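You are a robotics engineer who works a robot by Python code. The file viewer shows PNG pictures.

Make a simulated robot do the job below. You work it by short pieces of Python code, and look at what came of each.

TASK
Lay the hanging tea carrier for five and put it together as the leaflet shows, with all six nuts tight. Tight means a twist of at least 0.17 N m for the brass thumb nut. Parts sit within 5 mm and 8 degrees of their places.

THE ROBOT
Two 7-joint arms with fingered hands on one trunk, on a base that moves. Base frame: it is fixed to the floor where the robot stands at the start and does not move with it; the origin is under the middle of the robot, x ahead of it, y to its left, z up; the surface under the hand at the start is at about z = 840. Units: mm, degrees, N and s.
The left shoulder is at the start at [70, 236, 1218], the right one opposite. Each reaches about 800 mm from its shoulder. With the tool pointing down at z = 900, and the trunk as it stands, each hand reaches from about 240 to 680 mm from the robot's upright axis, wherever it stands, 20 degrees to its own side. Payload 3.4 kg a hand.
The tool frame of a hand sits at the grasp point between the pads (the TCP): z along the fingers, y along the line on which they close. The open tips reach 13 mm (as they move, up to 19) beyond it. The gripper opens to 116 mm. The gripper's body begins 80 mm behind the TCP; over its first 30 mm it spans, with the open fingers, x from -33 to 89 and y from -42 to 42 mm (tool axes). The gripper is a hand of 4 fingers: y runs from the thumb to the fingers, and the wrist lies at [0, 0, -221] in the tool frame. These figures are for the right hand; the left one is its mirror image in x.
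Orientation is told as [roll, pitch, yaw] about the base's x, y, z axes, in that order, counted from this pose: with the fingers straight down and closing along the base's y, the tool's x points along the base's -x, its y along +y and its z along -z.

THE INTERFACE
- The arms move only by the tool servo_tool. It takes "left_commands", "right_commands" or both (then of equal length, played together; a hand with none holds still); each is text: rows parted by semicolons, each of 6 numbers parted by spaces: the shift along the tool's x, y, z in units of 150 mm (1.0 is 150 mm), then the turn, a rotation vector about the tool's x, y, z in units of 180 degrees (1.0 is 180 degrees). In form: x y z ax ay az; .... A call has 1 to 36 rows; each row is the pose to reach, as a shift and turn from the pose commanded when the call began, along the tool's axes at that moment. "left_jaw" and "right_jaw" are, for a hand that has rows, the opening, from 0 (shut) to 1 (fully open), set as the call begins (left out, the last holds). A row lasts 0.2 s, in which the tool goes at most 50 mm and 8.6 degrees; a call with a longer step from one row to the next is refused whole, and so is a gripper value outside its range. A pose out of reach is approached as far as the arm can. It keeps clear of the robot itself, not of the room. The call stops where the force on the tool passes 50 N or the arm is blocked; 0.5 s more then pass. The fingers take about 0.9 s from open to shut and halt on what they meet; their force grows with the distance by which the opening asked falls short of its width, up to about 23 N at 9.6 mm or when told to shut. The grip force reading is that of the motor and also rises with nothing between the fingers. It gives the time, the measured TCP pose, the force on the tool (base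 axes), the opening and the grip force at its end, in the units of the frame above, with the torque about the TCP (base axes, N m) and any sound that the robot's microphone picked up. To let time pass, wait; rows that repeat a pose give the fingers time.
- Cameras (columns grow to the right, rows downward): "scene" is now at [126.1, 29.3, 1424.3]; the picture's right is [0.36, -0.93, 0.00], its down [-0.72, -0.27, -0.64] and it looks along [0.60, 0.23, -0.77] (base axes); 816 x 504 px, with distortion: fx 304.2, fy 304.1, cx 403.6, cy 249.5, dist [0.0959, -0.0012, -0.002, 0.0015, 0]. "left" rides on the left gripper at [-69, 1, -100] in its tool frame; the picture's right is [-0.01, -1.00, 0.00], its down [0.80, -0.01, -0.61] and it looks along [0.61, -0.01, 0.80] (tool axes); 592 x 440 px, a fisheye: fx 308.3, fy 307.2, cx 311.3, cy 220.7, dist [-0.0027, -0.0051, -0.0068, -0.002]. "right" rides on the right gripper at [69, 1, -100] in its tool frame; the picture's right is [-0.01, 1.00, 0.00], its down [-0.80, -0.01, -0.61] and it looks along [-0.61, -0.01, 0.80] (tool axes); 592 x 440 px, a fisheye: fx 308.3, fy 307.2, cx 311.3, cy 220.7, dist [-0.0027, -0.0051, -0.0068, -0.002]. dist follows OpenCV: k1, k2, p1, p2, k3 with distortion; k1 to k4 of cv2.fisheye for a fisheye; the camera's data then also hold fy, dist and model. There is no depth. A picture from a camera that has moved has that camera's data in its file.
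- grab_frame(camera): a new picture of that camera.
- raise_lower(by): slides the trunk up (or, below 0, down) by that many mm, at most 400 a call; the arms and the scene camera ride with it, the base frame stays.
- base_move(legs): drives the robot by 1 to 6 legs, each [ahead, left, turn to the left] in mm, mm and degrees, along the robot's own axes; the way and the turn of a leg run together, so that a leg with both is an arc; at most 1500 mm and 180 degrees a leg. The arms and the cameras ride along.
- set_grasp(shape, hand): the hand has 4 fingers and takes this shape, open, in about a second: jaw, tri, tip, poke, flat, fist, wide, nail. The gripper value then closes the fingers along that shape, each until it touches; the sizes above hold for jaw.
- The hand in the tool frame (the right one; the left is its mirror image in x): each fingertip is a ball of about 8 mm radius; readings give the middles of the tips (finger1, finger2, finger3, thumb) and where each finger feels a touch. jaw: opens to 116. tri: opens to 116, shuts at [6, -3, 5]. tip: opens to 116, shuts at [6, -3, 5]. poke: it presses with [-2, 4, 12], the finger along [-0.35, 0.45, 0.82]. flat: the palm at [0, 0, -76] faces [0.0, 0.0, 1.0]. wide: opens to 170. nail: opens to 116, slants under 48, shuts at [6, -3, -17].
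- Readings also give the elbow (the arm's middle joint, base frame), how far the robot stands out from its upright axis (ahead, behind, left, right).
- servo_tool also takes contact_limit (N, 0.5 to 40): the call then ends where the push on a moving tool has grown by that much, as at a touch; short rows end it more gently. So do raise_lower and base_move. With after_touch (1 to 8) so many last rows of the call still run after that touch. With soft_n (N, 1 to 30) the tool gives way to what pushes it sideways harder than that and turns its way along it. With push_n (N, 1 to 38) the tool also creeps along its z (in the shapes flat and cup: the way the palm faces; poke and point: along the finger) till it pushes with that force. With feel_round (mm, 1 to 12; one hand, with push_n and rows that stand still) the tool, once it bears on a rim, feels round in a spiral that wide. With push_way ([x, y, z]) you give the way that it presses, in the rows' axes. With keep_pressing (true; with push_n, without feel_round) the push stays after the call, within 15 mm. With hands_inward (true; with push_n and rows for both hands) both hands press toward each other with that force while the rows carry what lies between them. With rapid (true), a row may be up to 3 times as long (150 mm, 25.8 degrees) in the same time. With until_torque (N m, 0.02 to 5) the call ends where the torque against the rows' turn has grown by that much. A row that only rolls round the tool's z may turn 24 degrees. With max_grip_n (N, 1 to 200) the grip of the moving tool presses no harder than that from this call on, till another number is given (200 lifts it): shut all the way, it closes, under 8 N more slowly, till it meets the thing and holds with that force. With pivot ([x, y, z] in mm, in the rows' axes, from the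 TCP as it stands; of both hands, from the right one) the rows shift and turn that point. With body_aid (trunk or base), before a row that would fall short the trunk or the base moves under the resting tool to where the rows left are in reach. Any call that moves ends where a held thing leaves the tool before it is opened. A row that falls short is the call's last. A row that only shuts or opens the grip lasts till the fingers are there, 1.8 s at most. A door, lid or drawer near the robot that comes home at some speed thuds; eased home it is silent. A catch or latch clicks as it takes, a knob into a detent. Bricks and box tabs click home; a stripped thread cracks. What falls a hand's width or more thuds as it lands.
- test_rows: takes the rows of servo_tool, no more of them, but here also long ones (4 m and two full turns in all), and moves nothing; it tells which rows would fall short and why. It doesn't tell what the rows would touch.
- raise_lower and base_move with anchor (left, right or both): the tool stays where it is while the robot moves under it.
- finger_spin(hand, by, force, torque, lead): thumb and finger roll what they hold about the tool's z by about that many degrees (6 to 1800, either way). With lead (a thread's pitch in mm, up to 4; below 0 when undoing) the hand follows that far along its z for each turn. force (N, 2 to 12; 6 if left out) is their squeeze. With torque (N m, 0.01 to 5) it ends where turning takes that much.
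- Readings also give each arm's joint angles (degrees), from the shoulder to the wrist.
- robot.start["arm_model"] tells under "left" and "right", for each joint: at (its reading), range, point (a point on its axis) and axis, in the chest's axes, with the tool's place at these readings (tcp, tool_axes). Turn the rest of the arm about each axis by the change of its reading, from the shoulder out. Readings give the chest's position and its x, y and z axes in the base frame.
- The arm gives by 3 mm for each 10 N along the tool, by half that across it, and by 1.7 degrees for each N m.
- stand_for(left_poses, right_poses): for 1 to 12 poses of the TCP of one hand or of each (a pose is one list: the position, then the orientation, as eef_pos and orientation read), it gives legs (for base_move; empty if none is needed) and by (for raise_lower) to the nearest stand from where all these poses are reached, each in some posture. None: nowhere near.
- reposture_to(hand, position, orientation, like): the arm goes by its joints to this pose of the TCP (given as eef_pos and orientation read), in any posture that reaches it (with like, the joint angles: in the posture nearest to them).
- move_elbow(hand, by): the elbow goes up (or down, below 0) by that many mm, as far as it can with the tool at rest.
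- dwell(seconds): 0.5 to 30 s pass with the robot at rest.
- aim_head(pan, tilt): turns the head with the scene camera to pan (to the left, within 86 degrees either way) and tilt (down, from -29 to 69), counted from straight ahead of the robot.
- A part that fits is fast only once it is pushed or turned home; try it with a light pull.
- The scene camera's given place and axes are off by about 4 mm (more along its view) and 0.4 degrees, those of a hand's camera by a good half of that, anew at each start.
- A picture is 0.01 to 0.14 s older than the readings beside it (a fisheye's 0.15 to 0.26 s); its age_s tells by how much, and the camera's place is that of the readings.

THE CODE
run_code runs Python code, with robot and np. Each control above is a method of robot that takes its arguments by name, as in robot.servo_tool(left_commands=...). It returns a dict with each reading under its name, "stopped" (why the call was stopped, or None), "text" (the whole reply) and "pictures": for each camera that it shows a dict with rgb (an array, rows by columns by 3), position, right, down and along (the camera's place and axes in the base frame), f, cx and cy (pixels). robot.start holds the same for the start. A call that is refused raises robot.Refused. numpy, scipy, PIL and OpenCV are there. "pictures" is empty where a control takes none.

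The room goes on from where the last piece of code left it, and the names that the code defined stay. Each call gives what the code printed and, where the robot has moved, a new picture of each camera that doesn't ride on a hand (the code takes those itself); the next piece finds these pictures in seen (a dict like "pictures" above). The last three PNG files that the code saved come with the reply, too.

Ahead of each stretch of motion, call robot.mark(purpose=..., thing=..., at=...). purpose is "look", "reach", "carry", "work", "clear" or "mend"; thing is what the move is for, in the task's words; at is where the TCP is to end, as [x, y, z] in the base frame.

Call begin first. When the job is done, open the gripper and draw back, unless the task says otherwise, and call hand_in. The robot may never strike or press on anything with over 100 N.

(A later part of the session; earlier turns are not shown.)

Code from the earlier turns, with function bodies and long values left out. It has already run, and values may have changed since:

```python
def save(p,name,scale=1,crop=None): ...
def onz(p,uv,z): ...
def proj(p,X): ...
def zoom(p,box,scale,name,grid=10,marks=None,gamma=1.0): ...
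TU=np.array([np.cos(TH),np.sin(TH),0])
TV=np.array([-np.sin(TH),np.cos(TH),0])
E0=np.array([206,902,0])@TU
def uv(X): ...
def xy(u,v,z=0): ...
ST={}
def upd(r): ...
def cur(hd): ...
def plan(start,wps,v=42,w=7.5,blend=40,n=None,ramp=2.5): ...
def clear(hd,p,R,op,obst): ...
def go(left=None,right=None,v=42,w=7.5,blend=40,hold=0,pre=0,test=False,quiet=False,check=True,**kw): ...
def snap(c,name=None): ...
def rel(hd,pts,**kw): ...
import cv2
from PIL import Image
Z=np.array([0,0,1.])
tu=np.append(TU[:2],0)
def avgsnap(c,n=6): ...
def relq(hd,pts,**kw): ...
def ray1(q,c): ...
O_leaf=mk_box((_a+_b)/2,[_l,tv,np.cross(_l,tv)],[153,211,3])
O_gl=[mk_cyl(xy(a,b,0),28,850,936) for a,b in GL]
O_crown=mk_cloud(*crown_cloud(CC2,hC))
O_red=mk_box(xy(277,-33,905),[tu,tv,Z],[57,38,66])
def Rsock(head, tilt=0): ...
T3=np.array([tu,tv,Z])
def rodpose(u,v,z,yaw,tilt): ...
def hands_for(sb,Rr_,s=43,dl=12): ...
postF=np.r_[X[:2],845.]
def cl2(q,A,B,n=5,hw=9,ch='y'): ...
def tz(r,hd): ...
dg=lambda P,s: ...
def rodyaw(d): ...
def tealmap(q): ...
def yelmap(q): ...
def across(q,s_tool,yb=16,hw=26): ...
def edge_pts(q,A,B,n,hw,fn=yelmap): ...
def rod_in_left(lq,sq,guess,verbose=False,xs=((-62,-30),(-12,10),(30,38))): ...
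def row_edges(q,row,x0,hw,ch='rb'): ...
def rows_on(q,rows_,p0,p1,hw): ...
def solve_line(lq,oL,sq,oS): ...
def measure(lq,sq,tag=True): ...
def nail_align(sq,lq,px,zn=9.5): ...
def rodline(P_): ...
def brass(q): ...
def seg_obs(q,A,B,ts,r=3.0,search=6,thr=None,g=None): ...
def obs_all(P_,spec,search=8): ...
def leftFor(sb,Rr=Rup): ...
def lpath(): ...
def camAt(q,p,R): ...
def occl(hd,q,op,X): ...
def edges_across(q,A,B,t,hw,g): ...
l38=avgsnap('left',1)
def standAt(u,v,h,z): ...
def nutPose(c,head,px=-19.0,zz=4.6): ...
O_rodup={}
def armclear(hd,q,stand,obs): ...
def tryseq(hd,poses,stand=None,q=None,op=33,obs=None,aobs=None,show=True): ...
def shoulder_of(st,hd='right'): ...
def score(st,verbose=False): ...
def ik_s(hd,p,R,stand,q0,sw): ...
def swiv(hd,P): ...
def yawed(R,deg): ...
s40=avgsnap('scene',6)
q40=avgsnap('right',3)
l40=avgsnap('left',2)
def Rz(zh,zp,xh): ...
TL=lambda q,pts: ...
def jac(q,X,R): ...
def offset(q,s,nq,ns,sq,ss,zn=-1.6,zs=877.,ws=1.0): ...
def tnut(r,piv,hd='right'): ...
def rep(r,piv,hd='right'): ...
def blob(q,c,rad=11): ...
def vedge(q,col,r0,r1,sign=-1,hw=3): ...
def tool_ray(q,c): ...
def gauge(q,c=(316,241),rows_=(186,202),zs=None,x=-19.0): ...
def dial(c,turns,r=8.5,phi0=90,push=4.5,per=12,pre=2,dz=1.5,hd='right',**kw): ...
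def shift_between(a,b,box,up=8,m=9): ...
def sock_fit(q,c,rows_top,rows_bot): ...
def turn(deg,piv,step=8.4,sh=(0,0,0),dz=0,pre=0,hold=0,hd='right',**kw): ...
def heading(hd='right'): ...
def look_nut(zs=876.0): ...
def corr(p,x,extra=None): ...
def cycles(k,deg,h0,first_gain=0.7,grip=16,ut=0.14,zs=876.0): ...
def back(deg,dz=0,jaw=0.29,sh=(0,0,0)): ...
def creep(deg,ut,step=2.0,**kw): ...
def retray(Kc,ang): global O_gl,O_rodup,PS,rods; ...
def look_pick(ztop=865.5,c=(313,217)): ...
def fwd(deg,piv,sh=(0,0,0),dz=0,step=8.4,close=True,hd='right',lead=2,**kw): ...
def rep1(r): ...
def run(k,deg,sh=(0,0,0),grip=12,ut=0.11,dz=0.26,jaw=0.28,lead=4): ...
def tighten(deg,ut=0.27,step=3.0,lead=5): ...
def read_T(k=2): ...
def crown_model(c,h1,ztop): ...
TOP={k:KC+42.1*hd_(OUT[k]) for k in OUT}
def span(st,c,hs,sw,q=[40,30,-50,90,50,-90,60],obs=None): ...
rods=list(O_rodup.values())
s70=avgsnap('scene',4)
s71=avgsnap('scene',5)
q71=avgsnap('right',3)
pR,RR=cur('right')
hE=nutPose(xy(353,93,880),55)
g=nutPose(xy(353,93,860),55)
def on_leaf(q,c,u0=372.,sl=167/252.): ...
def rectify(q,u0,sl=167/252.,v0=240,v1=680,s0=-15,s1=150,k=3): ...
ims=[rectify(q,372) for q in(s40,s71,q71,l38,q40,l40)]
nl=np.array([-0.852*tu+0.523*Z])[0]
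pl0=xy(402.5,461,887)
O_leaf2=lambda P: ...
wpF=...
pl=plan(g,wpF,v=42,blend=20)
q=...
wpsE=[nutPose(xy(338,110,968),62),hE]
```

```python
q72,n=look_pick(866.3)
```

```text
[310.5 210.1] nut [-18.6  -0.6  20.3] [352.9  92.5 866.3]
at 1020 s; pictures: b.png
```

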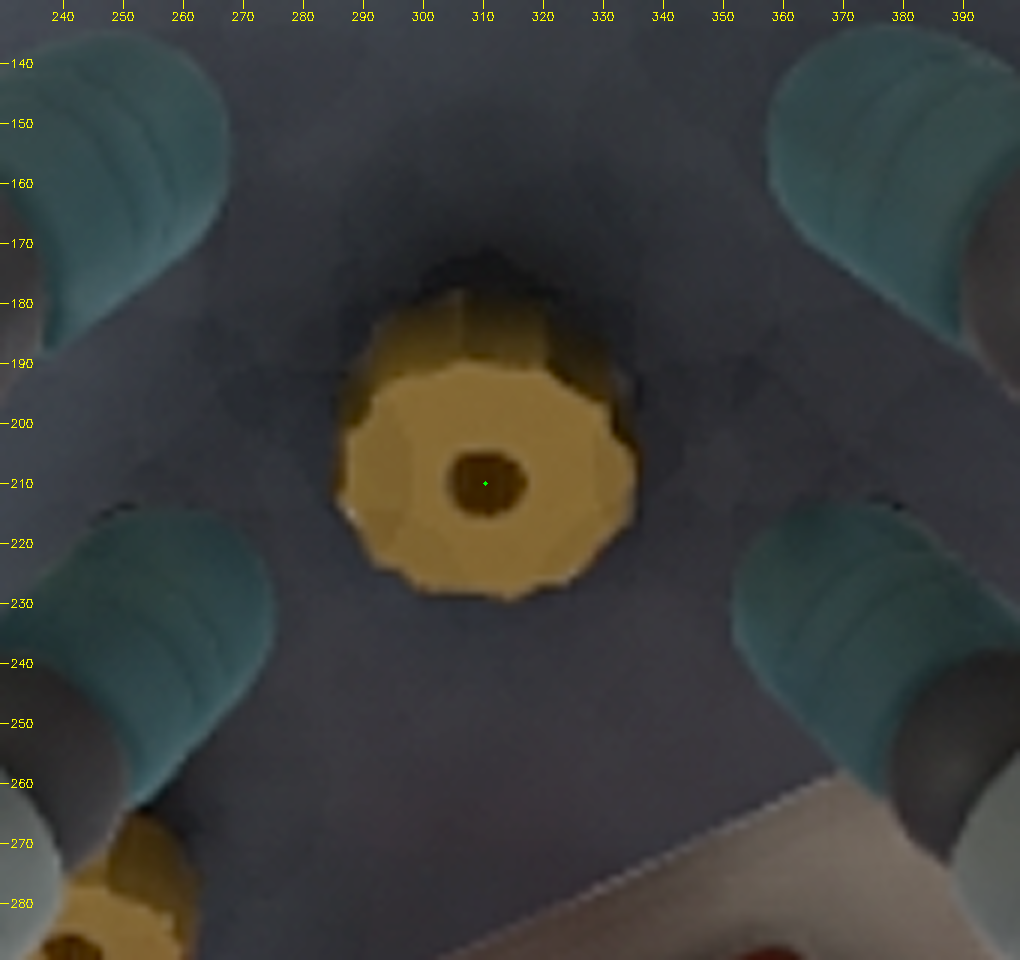

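```python
r=rel('right',[(-0.2,-1.0,5),(-0.2,-1.7,10),(-0.2,-1.7,15),(-0.2,-1.7,19),(-0.2,-1.7,21.3)],contact_limit=3); print(r.get('right_touch'))
q73,n=look_pick(865.3,c=(314,240))
```

```text
right pos [672.2, 206.8, 862.9] rpy [-0.2, 0.2, -116.8] F [0.8, 0.4, 1.6] T [-0.01, -0.01, 0.01] w 33.4 gf 0.1 q [58, 78, -75, 72, 89, -72, 57]
  t 1021.8 chest z 1217.8 ['right_touch: [[16.5, 25.3, 14.0], [-19.8, 27.4, 14.6], -, -]']
[[16.5, 25.3, 14.0], [-19.8, 27.4, 14.6], None, None]
[313.8 242.3] nut [-19.3   0.8  -2.5] [351.9  92.6 865.3]
at 1022 s; pictures: scene, b.png
```

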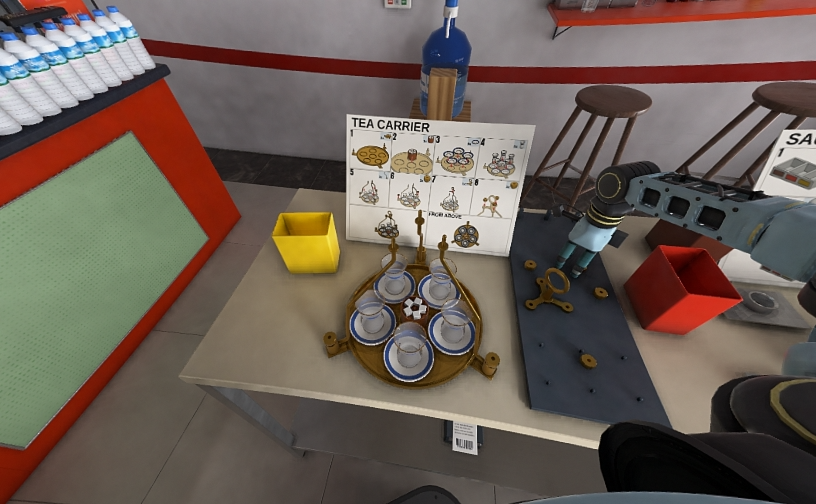

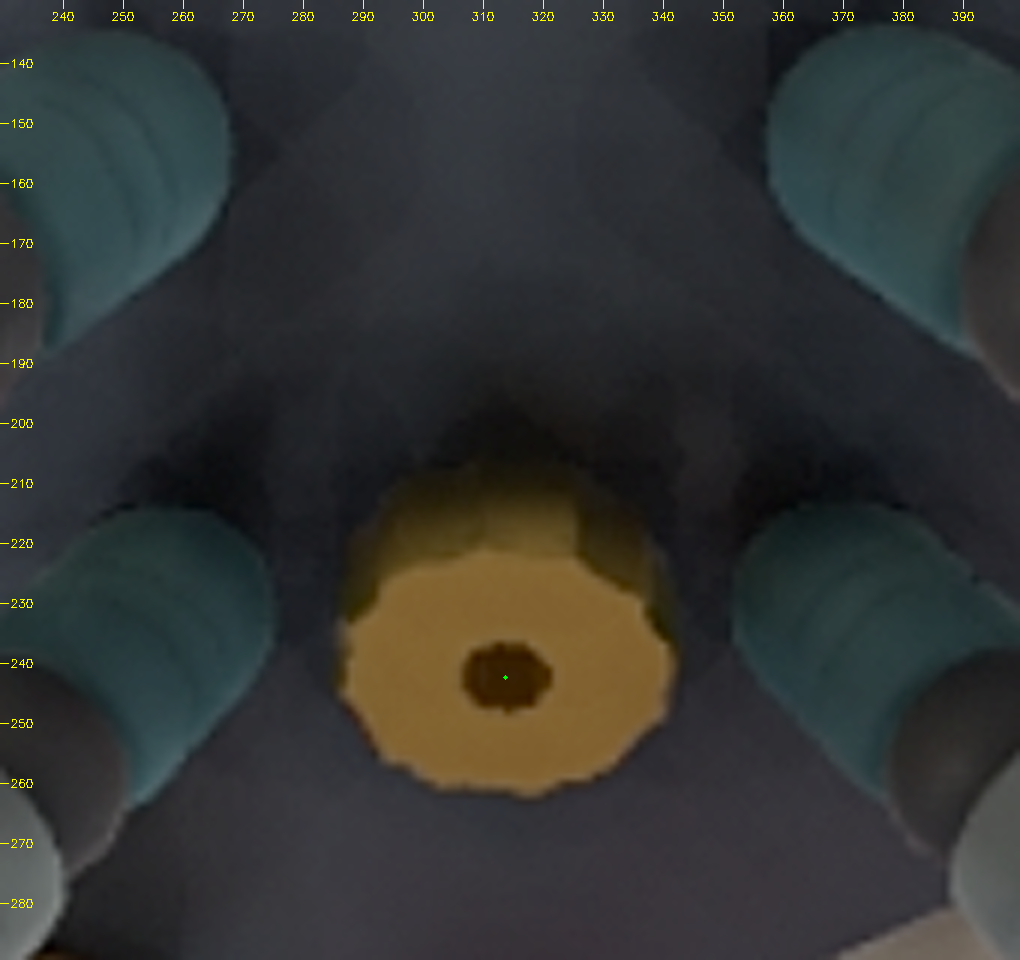

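```python
r=relq('right',[(-0.3,0,-0.9)]*8,right_jaw=0.0,max_grip_n=8); rep(r,(-19,1)); T=r.get('right_touch')
pR,RR=cur('right'); wpF[0]=(pR+45*Z,RR)
if T and T[1] is not None and T[2] is not None and r['right_finger_force']>5:
    robot.mark(purpose='carry',thing='thumb nut to the far post',at=[float(v) for v in nutPose(xy(341.5,461.4,890),50)[0]])
    r=go(right=wpF,v=42,blend=20); print(r['right_fingertips'],r.get('right_touch'))
```

```text
t 1024.0 piv [352.   92.8 858.4] head 55.0 Ftool [-0.1 -1.1 -0.1] Tn 0.05 gf 7.8 touch [None, [-19.8, 11.6, 4.1], [-17.9, -12.6, 5.1], None] q [58, 78, -75, 72, 89, -72, 57] ['stopped in row 1 (right hand): the held thing left the tool; the commanded pose is now the measured one']
right pos [612.9, 568.6, 926.5] rpy [0.2, 0.0, -121.9] F [0.2, -0.2, -0.5] T [0.02, 0.01, 0.01] w 5.2 gf 8.5 q [75, 29, -75, 59, 74, -89, 96]
  t 1028.4 chest z 1219.2 ['right_touch: [-, [-18.8, 11.6, 3.1], [-18.3, -11.3, 4.8], -]']
[[19.0, 5.9, 4.1], [-19.9, 17.2, 3.6], [-19.2, -17.4, 3.8], [19.6, -5.5, 3.7]] [None, [-18.8, 11.6, 3.1], [-18.3, -11.3, 4.8], None]
at 1028 s; pictures: scene
```

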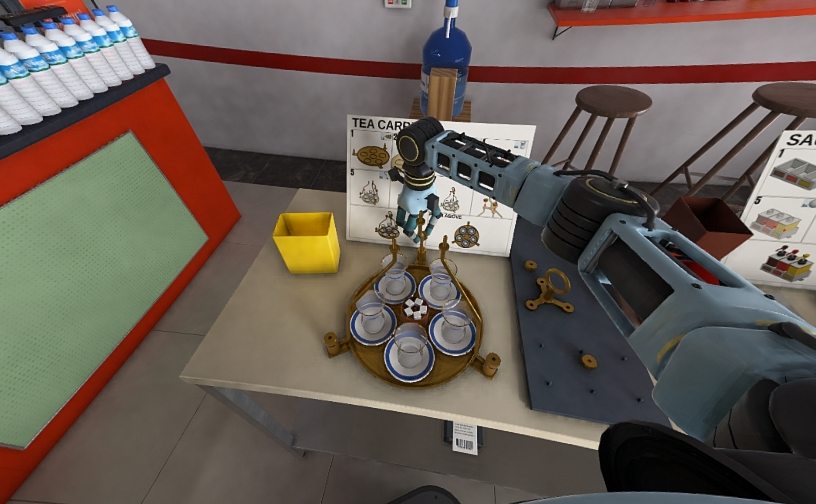

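```python
q74=avgsnap('right',4); s74=avgsnap('scene',4); SF=postF+32*Z
zoom(q74,(250,140,380,290),7,'b.png',marks=proj(q74,np.vstack([TL(q74,[[-19,1,-1.6]]),SF+15*Z,SF])),gamma=0.7); zoom(s74,(395,205,450,270),14,'a.png',gamma=0.7,marks=proj(s74,[SF])); print(blob(q74,(316,240)))
zoom(q74,(285,165,340,200),20,'c.png',gamma=0.6,grid=5)
```

```text
[315.2 241.6]
at 1028 s; pictures: b.png, a.png, c.png
```

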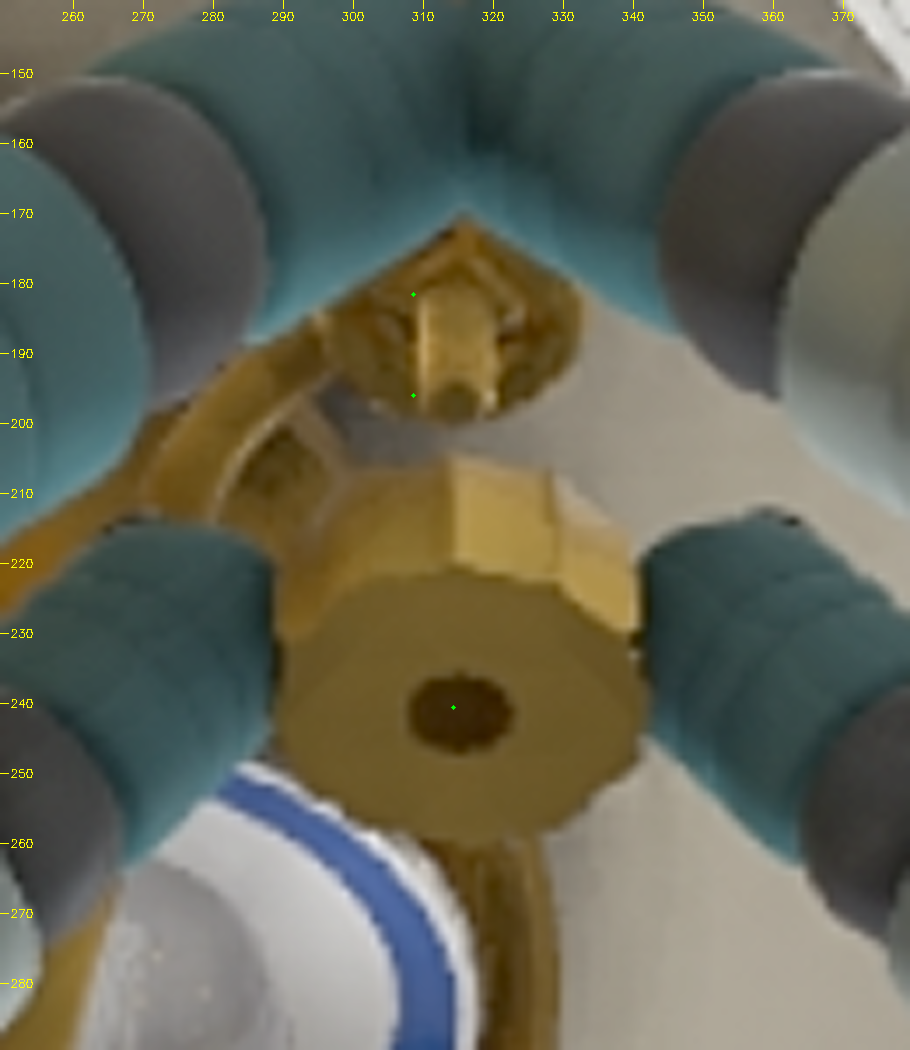

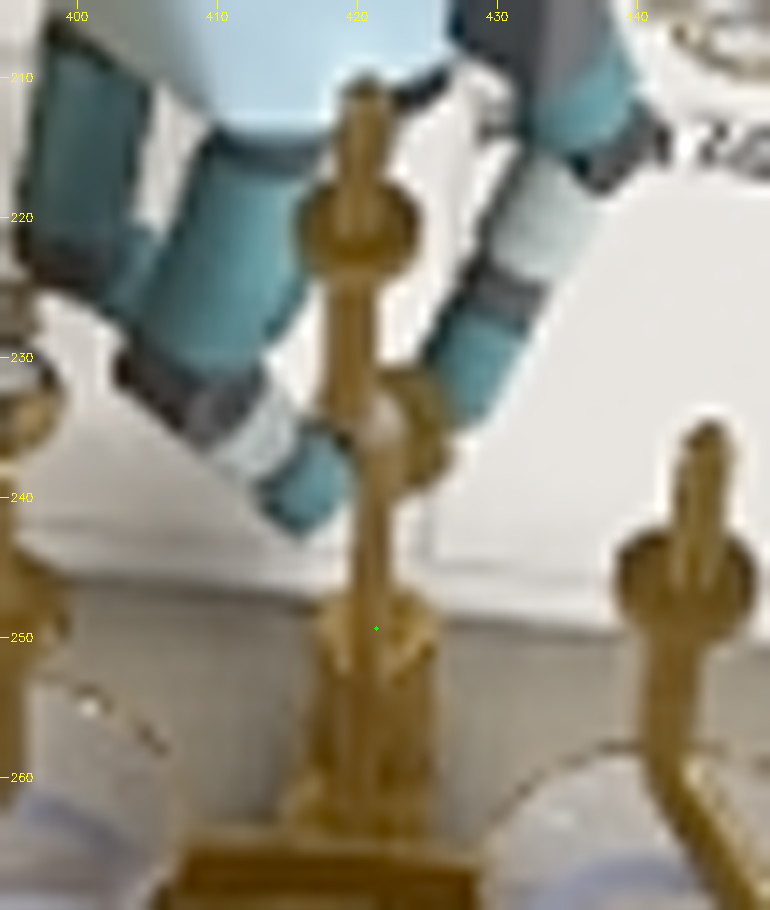

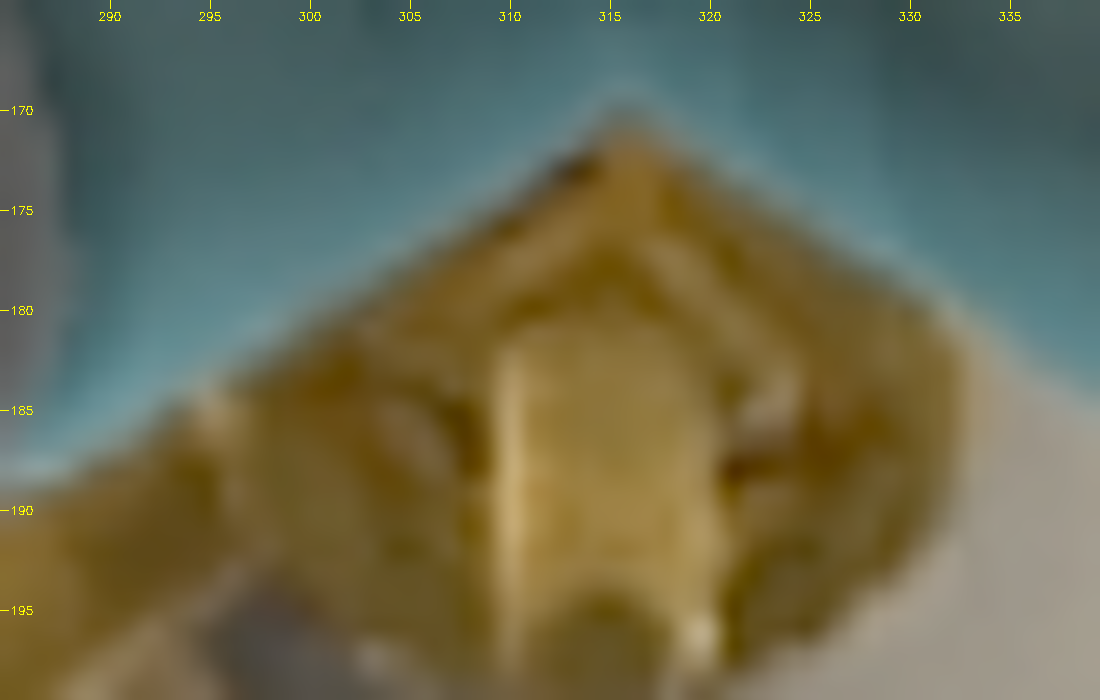

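```python
pR,RR=cur('right')
a=RR.T@(onz(q74,(314.6,184.2),877)-pR); b=RR.T@(onz(q74,(314.8,197.3),892)-pR); o,d=tool_ray(q74,(315.2,241.6)); n=o+d*(-2.0-o[2])/d[2]
print(np.round(a,2),np.round(b,2),np.round(n,2),np.round(uv(pR+RR@a),1))
sx,sy=((a+b)/2-n)[:2]; print(sx,sy); assert abs(sx)<3.5 and abs(sy)<2
r=rel('right',[(0.7*sx,0.7*sy,5),(sx,sy,10),(sx,sy,15),(sx,sy,18.5)]+[(sx,sy,z) for z in(21.5,24,26.5,29,31.5,33.5,35)],contact_limit=3.5); print(r['right_fingertips'],r.get('right_touch'))
```

```text
[-21.3   1.7  49.5] [-20.4   1.6  34.5] [-19.3   1.4  -2. ] [342.9 457.9 877. ]
-1.5886720268883323 0.2983875889082308
right pos [610.8, 567.8, 895.9] rpy [0.2, -0.1, -121.9] F [0.2, -0.4, 1.5] T [-0.01, 0.04, 0.0] w 5.2 gf 8.0 q [72, 28, -75, 57, 73, -86, 95]
  t 1031.2 chest z 1219.2 ['right_touch: [-, [-19.0, 11.5, 4.5], [-17.8, -12.2, 4.1], -]', "stopped in row 11 (right hand): the force on the tool changed by as much as was asked; the commanded pose now lies on the row's line, as far along as the tool got"]
[[19.0, 5.9, 4.1], [-18.6, 16.8, 3.4], [-19.2, -17.4, 3.8], [19.6, -5.5, 3.7]] [None, [-19.0, 11.5, 4.5], [-17.8, -12.2, 4.1], None]
at 1031 s; pictures: scene
```

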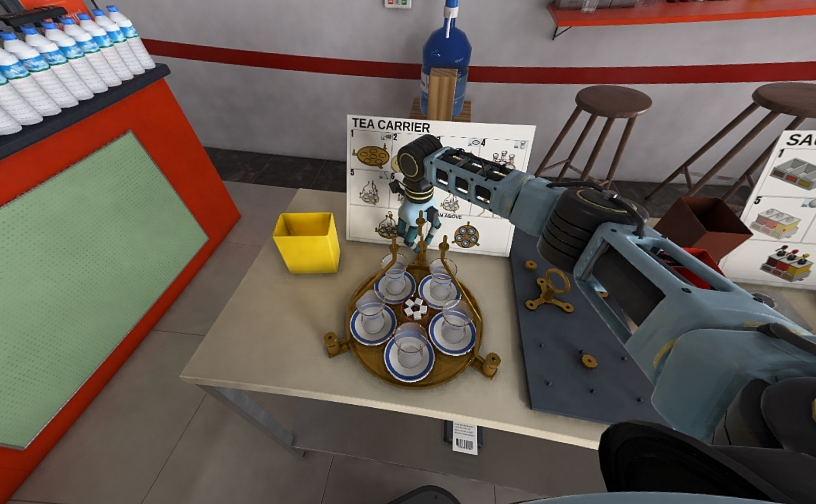

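```python
q75,n,h_=look_nut(); zoom(q75,(250,140,380,290),7,'b.png',gamma=0.7); print([l for l in ST['text'].split('\n') if 'allow' in l])
```

```text
look [314.9 242.2] 195.5 nut [-20.4   1.3  -1.2] height 21.10 rows 46.7 [340.8 458.5 897.1]
["right joints allow a turn about the tool's z of: [80.0, -260.0]"]
at 1031 s; pictures: b.png
```

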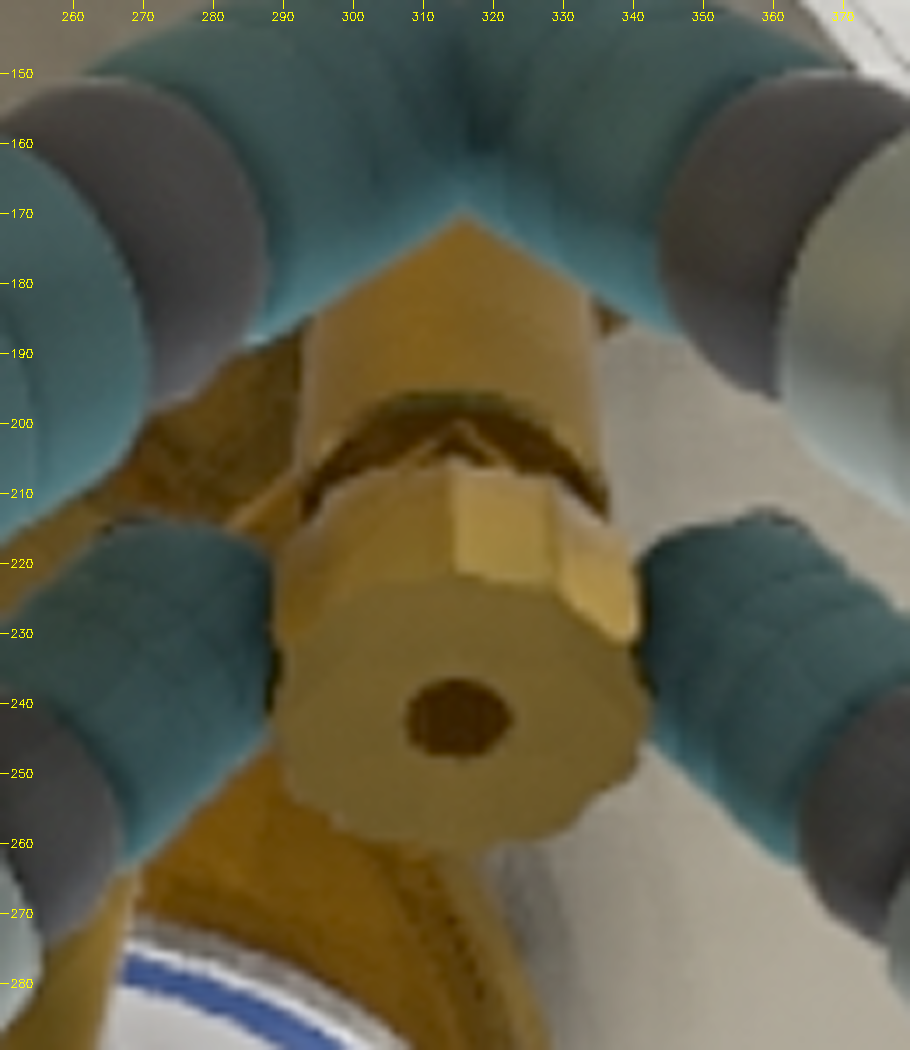

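```python
piv=(-19.9,0.3)
robot.mark(purpose='work',thing='thumb nut on the far post',at=[float(v) for v in cur('right')[0]])
r=fwd(74,piv,close=False,push_n=3,max_grip_n=11,right_jaw=0.0,until_torque=0.2); rep1(r)
q76=snap('right'); save(q76,'a.png',1.5)
if not r['stopped']:
    r=back(78,dz=-0.8,jaw=0.275); rep1(r)
    r=upd(robot.move_elbow(hand='right',by=-55)); rep1(r); print(np.round(r['right_joint angles']),[l for l in ST['text'].split('\n') if 'allow' in l],armclear('right',r['right_joint angles'],None,rods)[0])
```

```text
t 1033.8 head 336 F [-0.1 -1.8 -3. ] Tn 0.03 touch [-18.4  -0.8   4.4] elb [ 152.  224. 1135.] q7 166.6 
t 1036.2 head 54 F [0.5 0.2 0.1] Tn 0.02 touch None elb [ 155.  238. 1140.] q7 90.9 
t 1037.4 head 54 F [-0.5  0.1 -1. ] Tn -0.01 touch None elb [ 129.  267. 1090.] q7 83.1 
[ 56.  19. -38.  57.  42. -99.  83.] [] [36, 103, 44]
at 1037 s; pictures: scene, a.png
```

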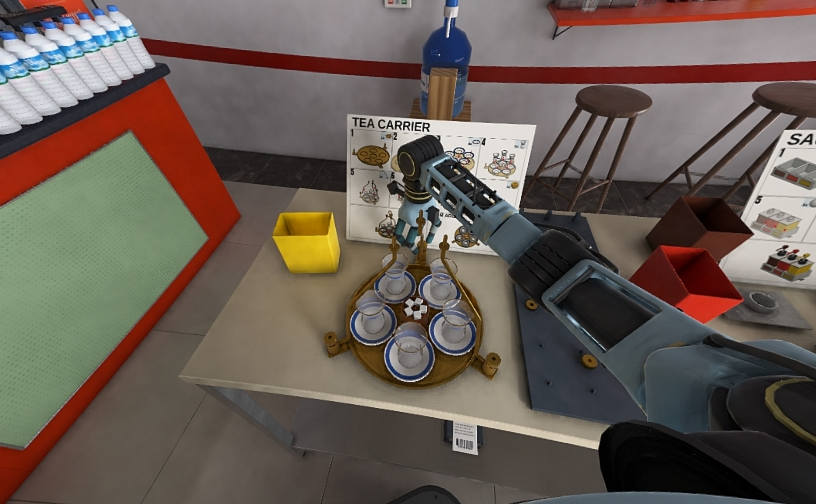

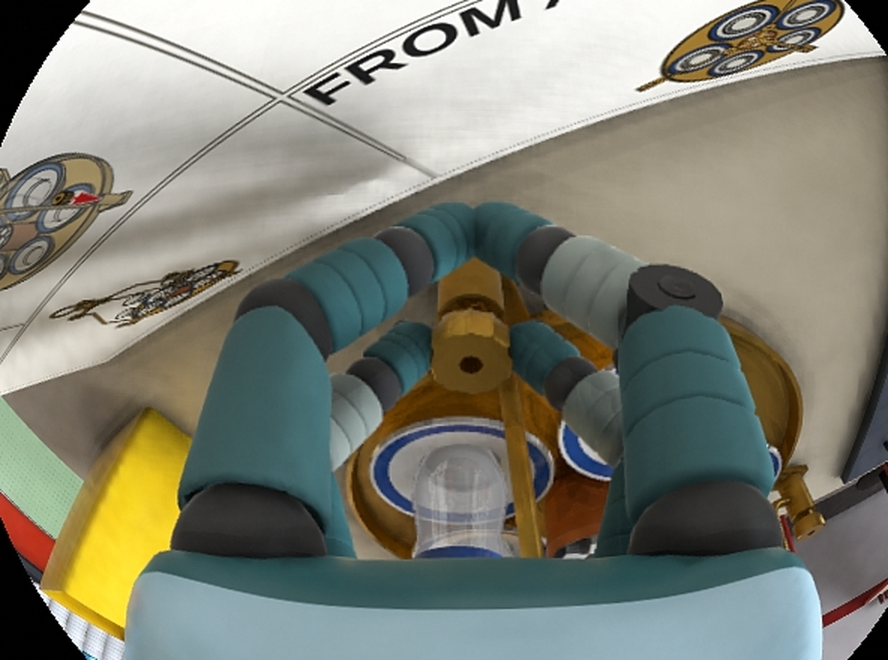

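```python
q77,n,h_=look_nut(); zoom(q77,(250,140,380,290),7,'b.png',gamma=0.7)
```

```text
look [315.1 241.9] 196.6 nut [-20.    1.3  -1.3] height 19.75 rows 45.2 [340.5 457.9 895.8]
at 1037 s; pictures: b.png
```

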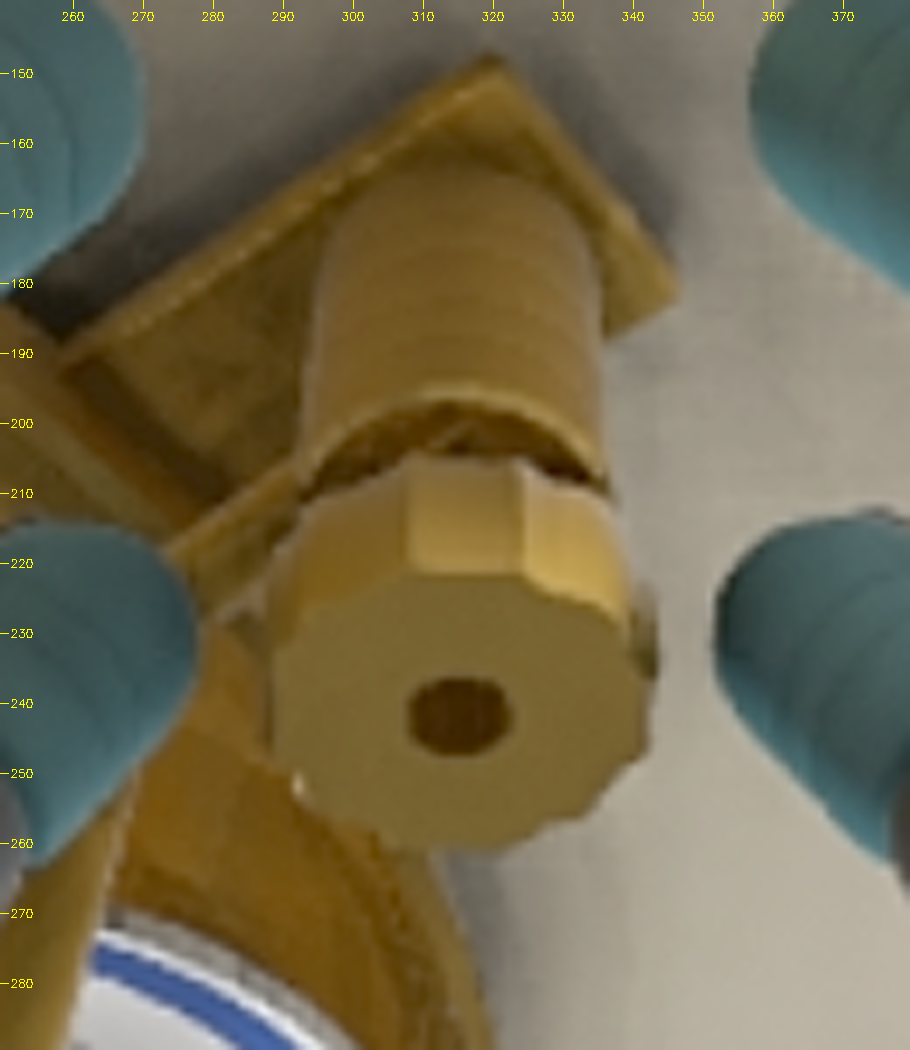

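```python
def run(k,deg,sh=(0,0,0),grip=12,ut=0.11,dz=None,jaw=0.28,lead=3,obs=None):
    dz=deg/360*0.8 if dz is None else dz
    for i in range(k):
        r=fwd(deg,piv,sh=sh if i==0 else (0,0,0),dz=dz,max_grip_n=grip,until_torque=ut,lead=lead); F=rep1(r)
        if r['stopped']: print('STOP'); return r
        r=back(deg,jaw=jaw); c=min(armclear('right',r['right_joint angles'],None,obs or rods)[0])
        if r['stopped'] or np.hypot(F[0],F[1])>5.5 or c<22: print('CHECK',r['stopped'],c); return r
    print('arm room',c,'head %.1f'%heading())
piv=(-19.1,0.3)
r=run(9,88,jaw=0.275)
```

```text
t 1040.9 head 326 F [-2.8  1.3 -0.5] Tn 0.01 touch [-18.2  -0.2   4.3] elb [ 116.  269. 1066.] q7 163.2 
t 1047.0 head 326 F [-1.1 -1.4  0.9] Tn 0.06 touch [-18.6  -1.2   4. ] elb [ 115.  266. 1066.] q7 163.8 
t 1053.3 head 326 F [-3.1 -0.6  0.6] Tn 0.03 touch [-18.2  -0.4   3.8] elb [ 114.  270. 1064.] q7 163.8 
t 1059.4 head 326 F [-1.3 -0.1  1.4] Tn 0.00 touch [-18.6  -0.9   3.2] elb [ 114.  266. 1067.] q7 163.5 
t 1065.6 head 326 F [-2.1 -1.2  2.4] Tn 0.04 touch [-18.4   0.5   4.5] elb [ 115.  267. 1067.] q7 163.9 
t 1071.7 head 326 F [-2.2 -2.5  2.4] Tn 0.01 touch [-18.4  -0.4   4. ] elb [ 113.  267. 1065.] q7 163.3 
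t 1077.7 head 326 F [-1.1 -1.   1.1] Tn 0.06 touch [-18.5  -0.8   3.7] elb [ 116.  264. 1064.] q7 164.1 
t 1083.9 head 326 F [-2.2 -1.4  2.1] Tn 0.04 touch [-18.3  -0.4   3.6] elb [ 114.  264. 1067.] q7 164.1 
t 1090.0 head 326 F [-3.2 -1.5  2.7] Tn 0.02 touch [-19.   -0.3   4.4] elb [ 114.  264. 1064.] q7 164.2 
arm room 36 head 54.0
at 1093 s; pictures: scene
```

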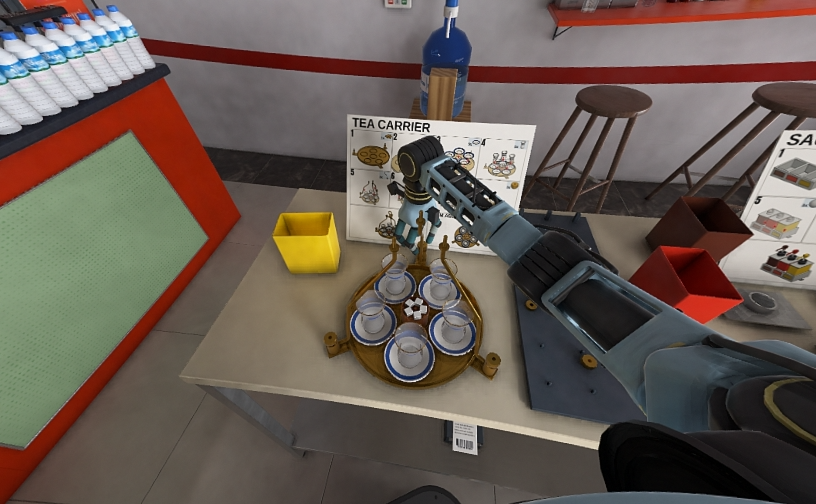

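```python
q78,n,h_=look_nut(); zoom(q78,(250,140,380,290),7,'b.png',gamma=0.7); s78=avgsnap('scene',3)
for k,b in {'leaf':(352,140,392,200),'left post':(322,330,348,358),'right post':(480,350,502,380),'yellow':(276,212,338,270)}.items(): print(k,*shift_between(s71,s78,b))
```

```text
look [315.5 240.8] 198.2 nut [-21.2   1.6   0.8] height 18.13 rows 42.5 [341.4 455.9 894.1]
leaf [0.1 0.1] 0.85
left post [0.2 0.2] 0.98
right post [0.4 0.4] 0.98
yellow [0.1 0.2] 0.99
at 1093 s; pictures: b.png
```

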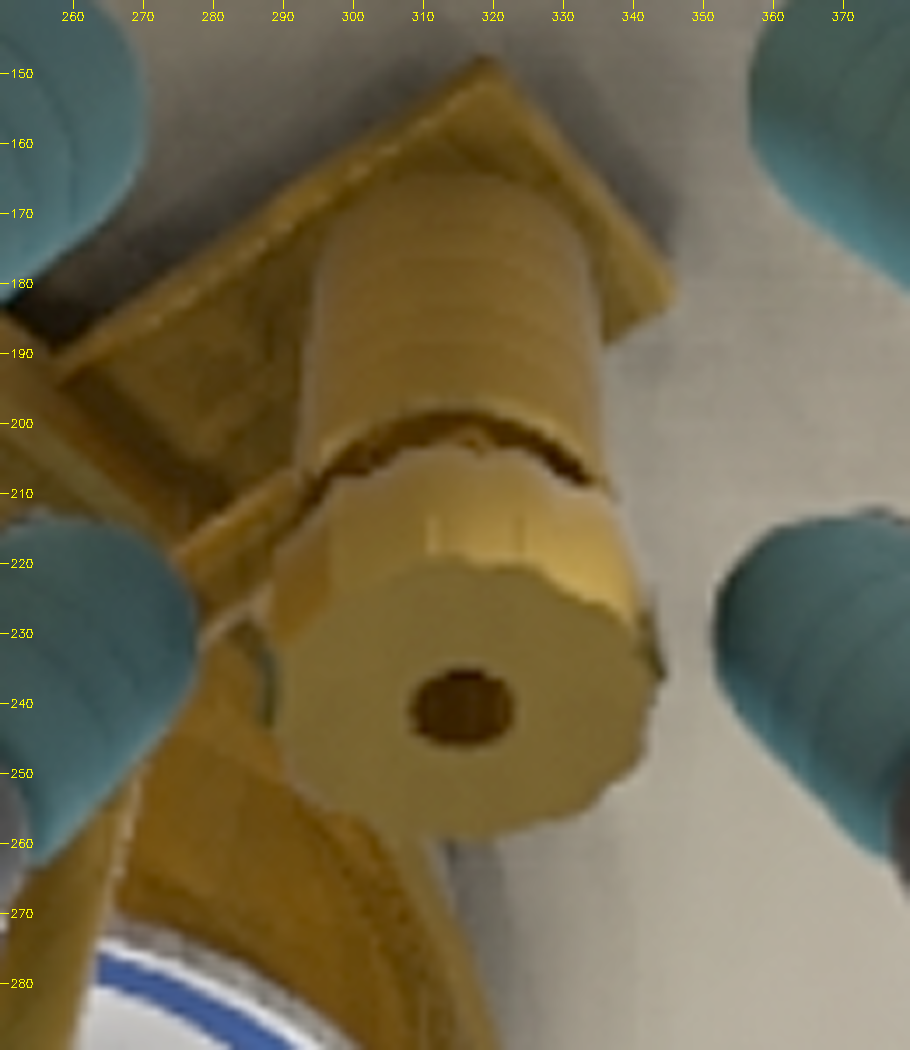

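```python
r=run(11,93,sh=(0,0,0.8),jaw=0.275,dz=0.25)
```

```text
t 1096.5 head 321 F [-1.6 -1.1 -1.2] Tn 0.03 touch [-18.8  -1.    3.8] elb [ 114.  268. 1062.] q7 168.2 
t 1103.1 head 321 F [-1.5 -1.4  0.9] Tn 0.04 touch [-18.4   0.3   3.8] elb [ 112.  265. 1067.] q7 168.9 
t 1109.6 head 321 F [-3.8 -1.   1.7] Tn 0.08 touch [-18.4  -0.2   4.4] elb [ 119.  266. 1063.] q7 169.0 
t 1116.0 head 321 F [-2.5  0.5  1.5] Tn 0.00 touch [-19.   -0.3   4.1] elb [ 114.  265. 1066.] q7 168.7 
t 1122.4 head 321 F [-2.6  0.1  0.9] Tn 0.01 touch [-18.5  -1.2   4. ] elb [ 114.  265. 1060.] q7 168.7 
t 1128.8 head 321 F [-1.2 -0.9  1.4] Tn 0.02 touch [-19.2  -0.4   4.6] elb [ 114.  261. 1068.] q7 169.4 
t 1135.1 head 321 F [-3.2  0.4  1.6] Tn 0.01 touch [-18.8  -0.8   4.2] elb [ 114.  262. 1066.] q7 169.1 
t 1141.4 head 321 F [-4.  -0.  -0.3] Tn 0.02 touch [-18.2  -0.4   4.4] elb [ 112.  264. 1065.] q7 169.1 
t 1147.9 head 321 F [-2.  -0.7  1.7] Tn 0.02 touch [-18.5  -0.5   4.9] elb [ 116.  261. 1067.] q7 168.8 
t 1154.2 head 321 F [-2.8 -0.6  1.7] Tn 0.00 touch [-18.6  -0.    4.4] elb [ 115.  259. 1070.] q7 169.6 
t 1160.4 head 321 F [-1.7 -1.2 -1. ] Tn 0.03 touch [-18.7   0.2   4.7] elb [ 116.  260. 1065.] q7 169.7 
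arm room 35 head 54.0
at 1163 s; pictures: scene
```

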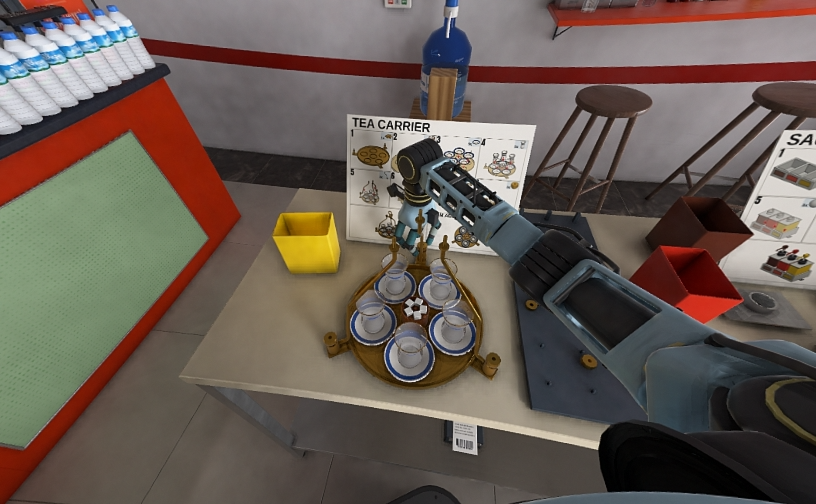

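```python
q79,n,h_=look_nut(); zoom(q79,(250,140,380,290),7,'b.png',gamma=0.7)
```

```text
look [315.6 243.8] 202.6 nut [-19.9   1.6  -2.7] height 16.02 rows 41.2 [341.2 458.6 892. ]
at 1163 s; pictures: b.png
```

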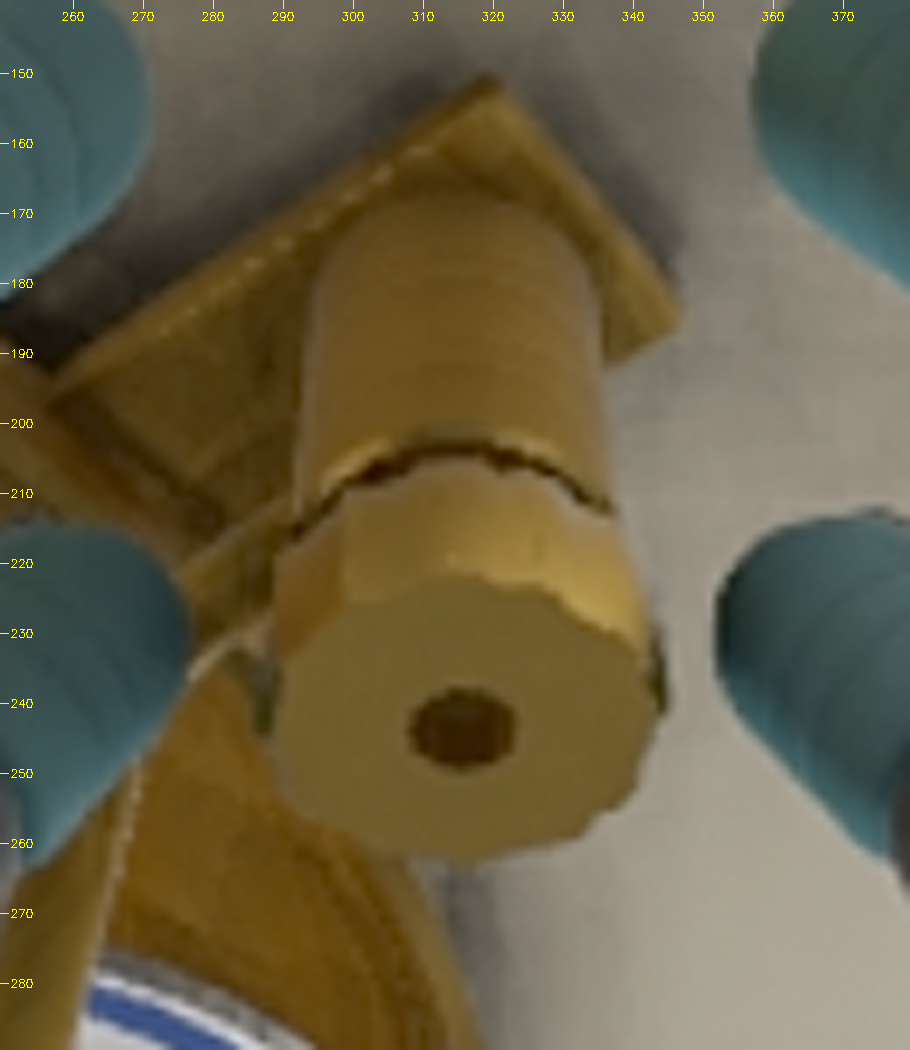

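```python
r=run(4,93,sh=(0,0,-0.5),jaw=0.275,dz=0.2,lead=4)
q79=snap('right'); zoom(q79,(250,140,380,290),7,'b.png',gamma=0.7)
```

```text
t 1167.1 head 321 F [-1.   0.9  2.4] Tn -0.01 touch [-18.3   0.    4.2] elb [ 114.  264. 1069.] q7 169.0 
t 1173.5 head 321 F [-1.8 -0.8  1.6] Tn 0.16 touch [-19.1  -0.3   4.3] elb [ 115.  260. 1065.] q7 169.3 
t 1179.4 head 4 F [ 0.1 -1.2  1.4] Tn 0.10 touch [-18.2  -0.7   3.8] elb [ 126.  265. 1084.] q7 129.2 ['stopped in row 12 (right hand): the torque grew by the amount asked; the commanded pose is now the measured one']
STOP
at 1180 s; pictures: scene, b.png
```

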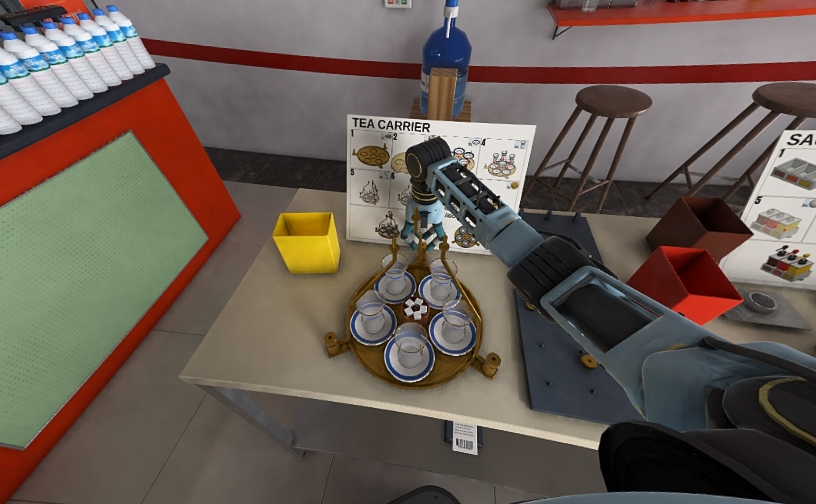

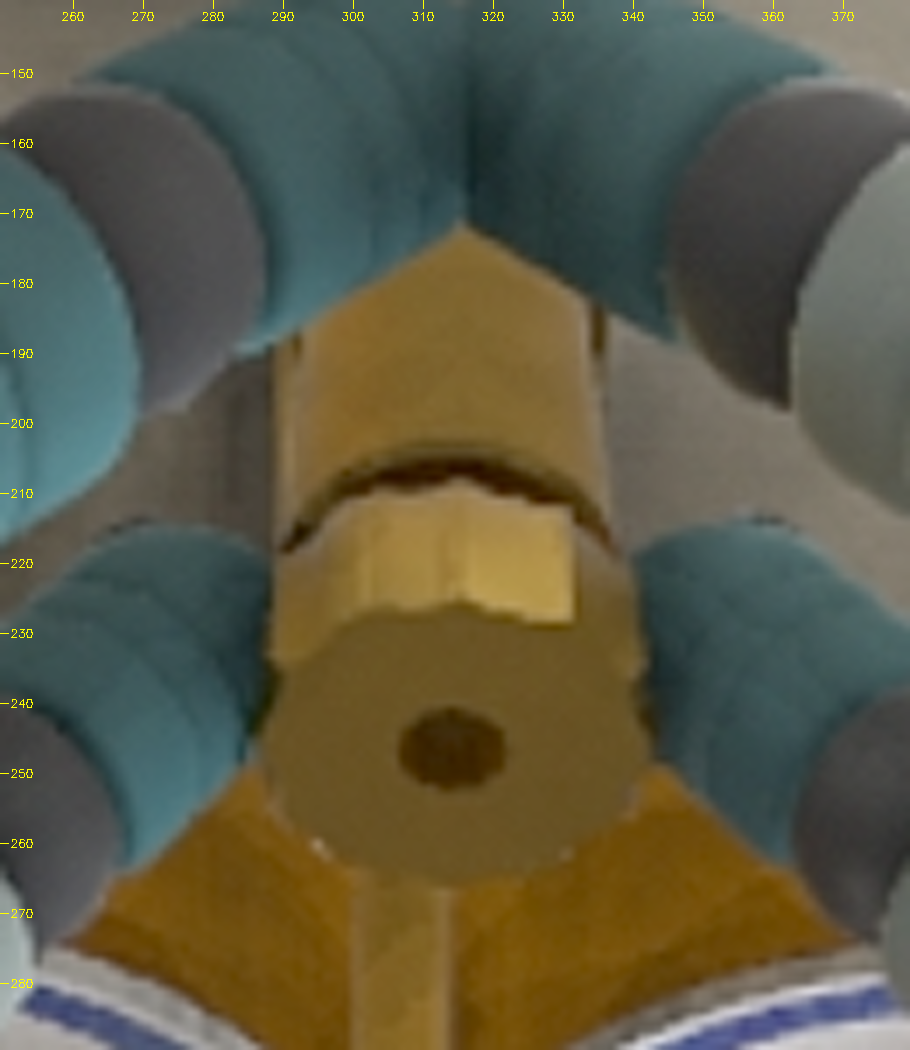

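```python
r=tighten(38,ut=0.2,step=2.5,lead=2); Ts=read_T(1)
```

```text
t 1187.6 head 326 F [ 0.2 -1.6  1.2] Tn 0.28 touch [-18.4   0.2   4. ] elb [ 116.  264. 1068.] q7 164.3 
torque [0.281, 0.242]
at 1188 s; pictures: scene
```

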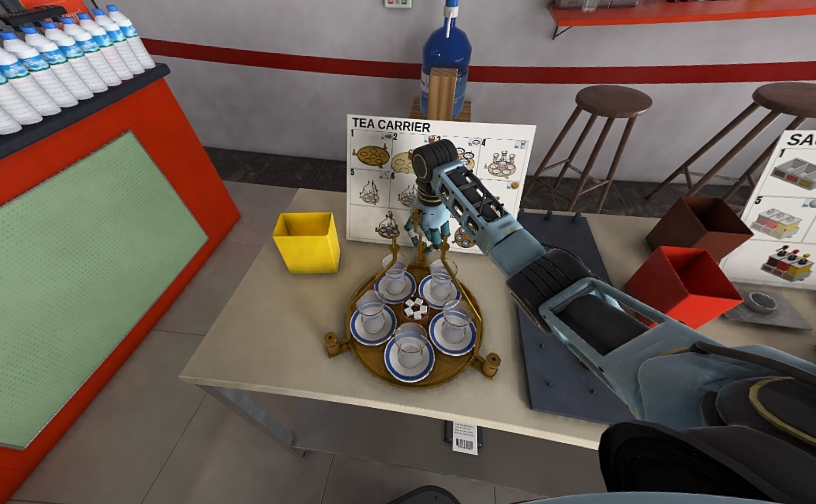

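```python
r=creep(5,0.12,step=2.5); rep1(r); Ts=read_T(1)
```

```text
t 1191.0 head 321 F [-0.1 -0.4 -1.1] Tn 0.32 touch [-18.6  -0.3   3.8] elb [ 114.  267. 1068.] q7 168.5 
torque [0.318, 0.261]
at 1192 s; pictures: scene
```

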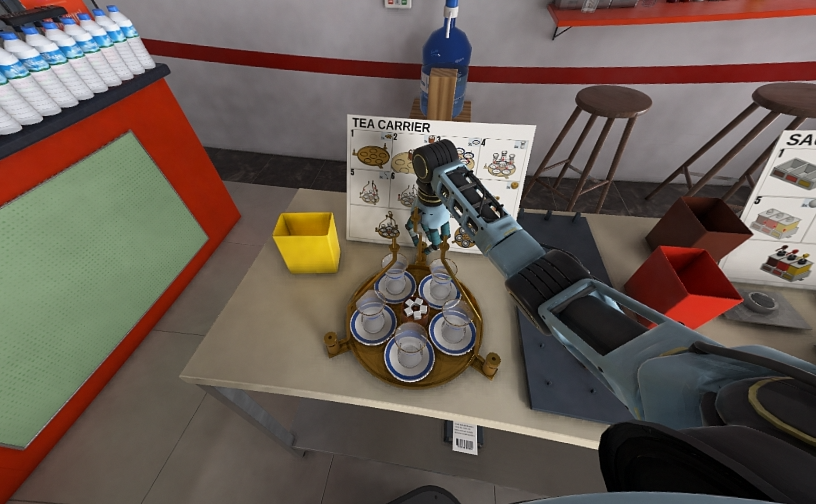

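```python
s80=avgsnap('scene',6); q80=avgsnap('right',2); l80=avgsnap('left',3)
zoom(s80,(385,203,455,263),16,'a.png',gamma=0.8,grid=5,marks=proj(s80,[TOP[k]+z*Z for k in TOP for z in(1094.5,1116)])); zoom(s70,(312,212,382,272),16,'b.png',gamma=0.8,grid=5); save(l80,'c.png',1.5)
```

```text
at 1195 s; pictures: a.png, b.png, c.png
```

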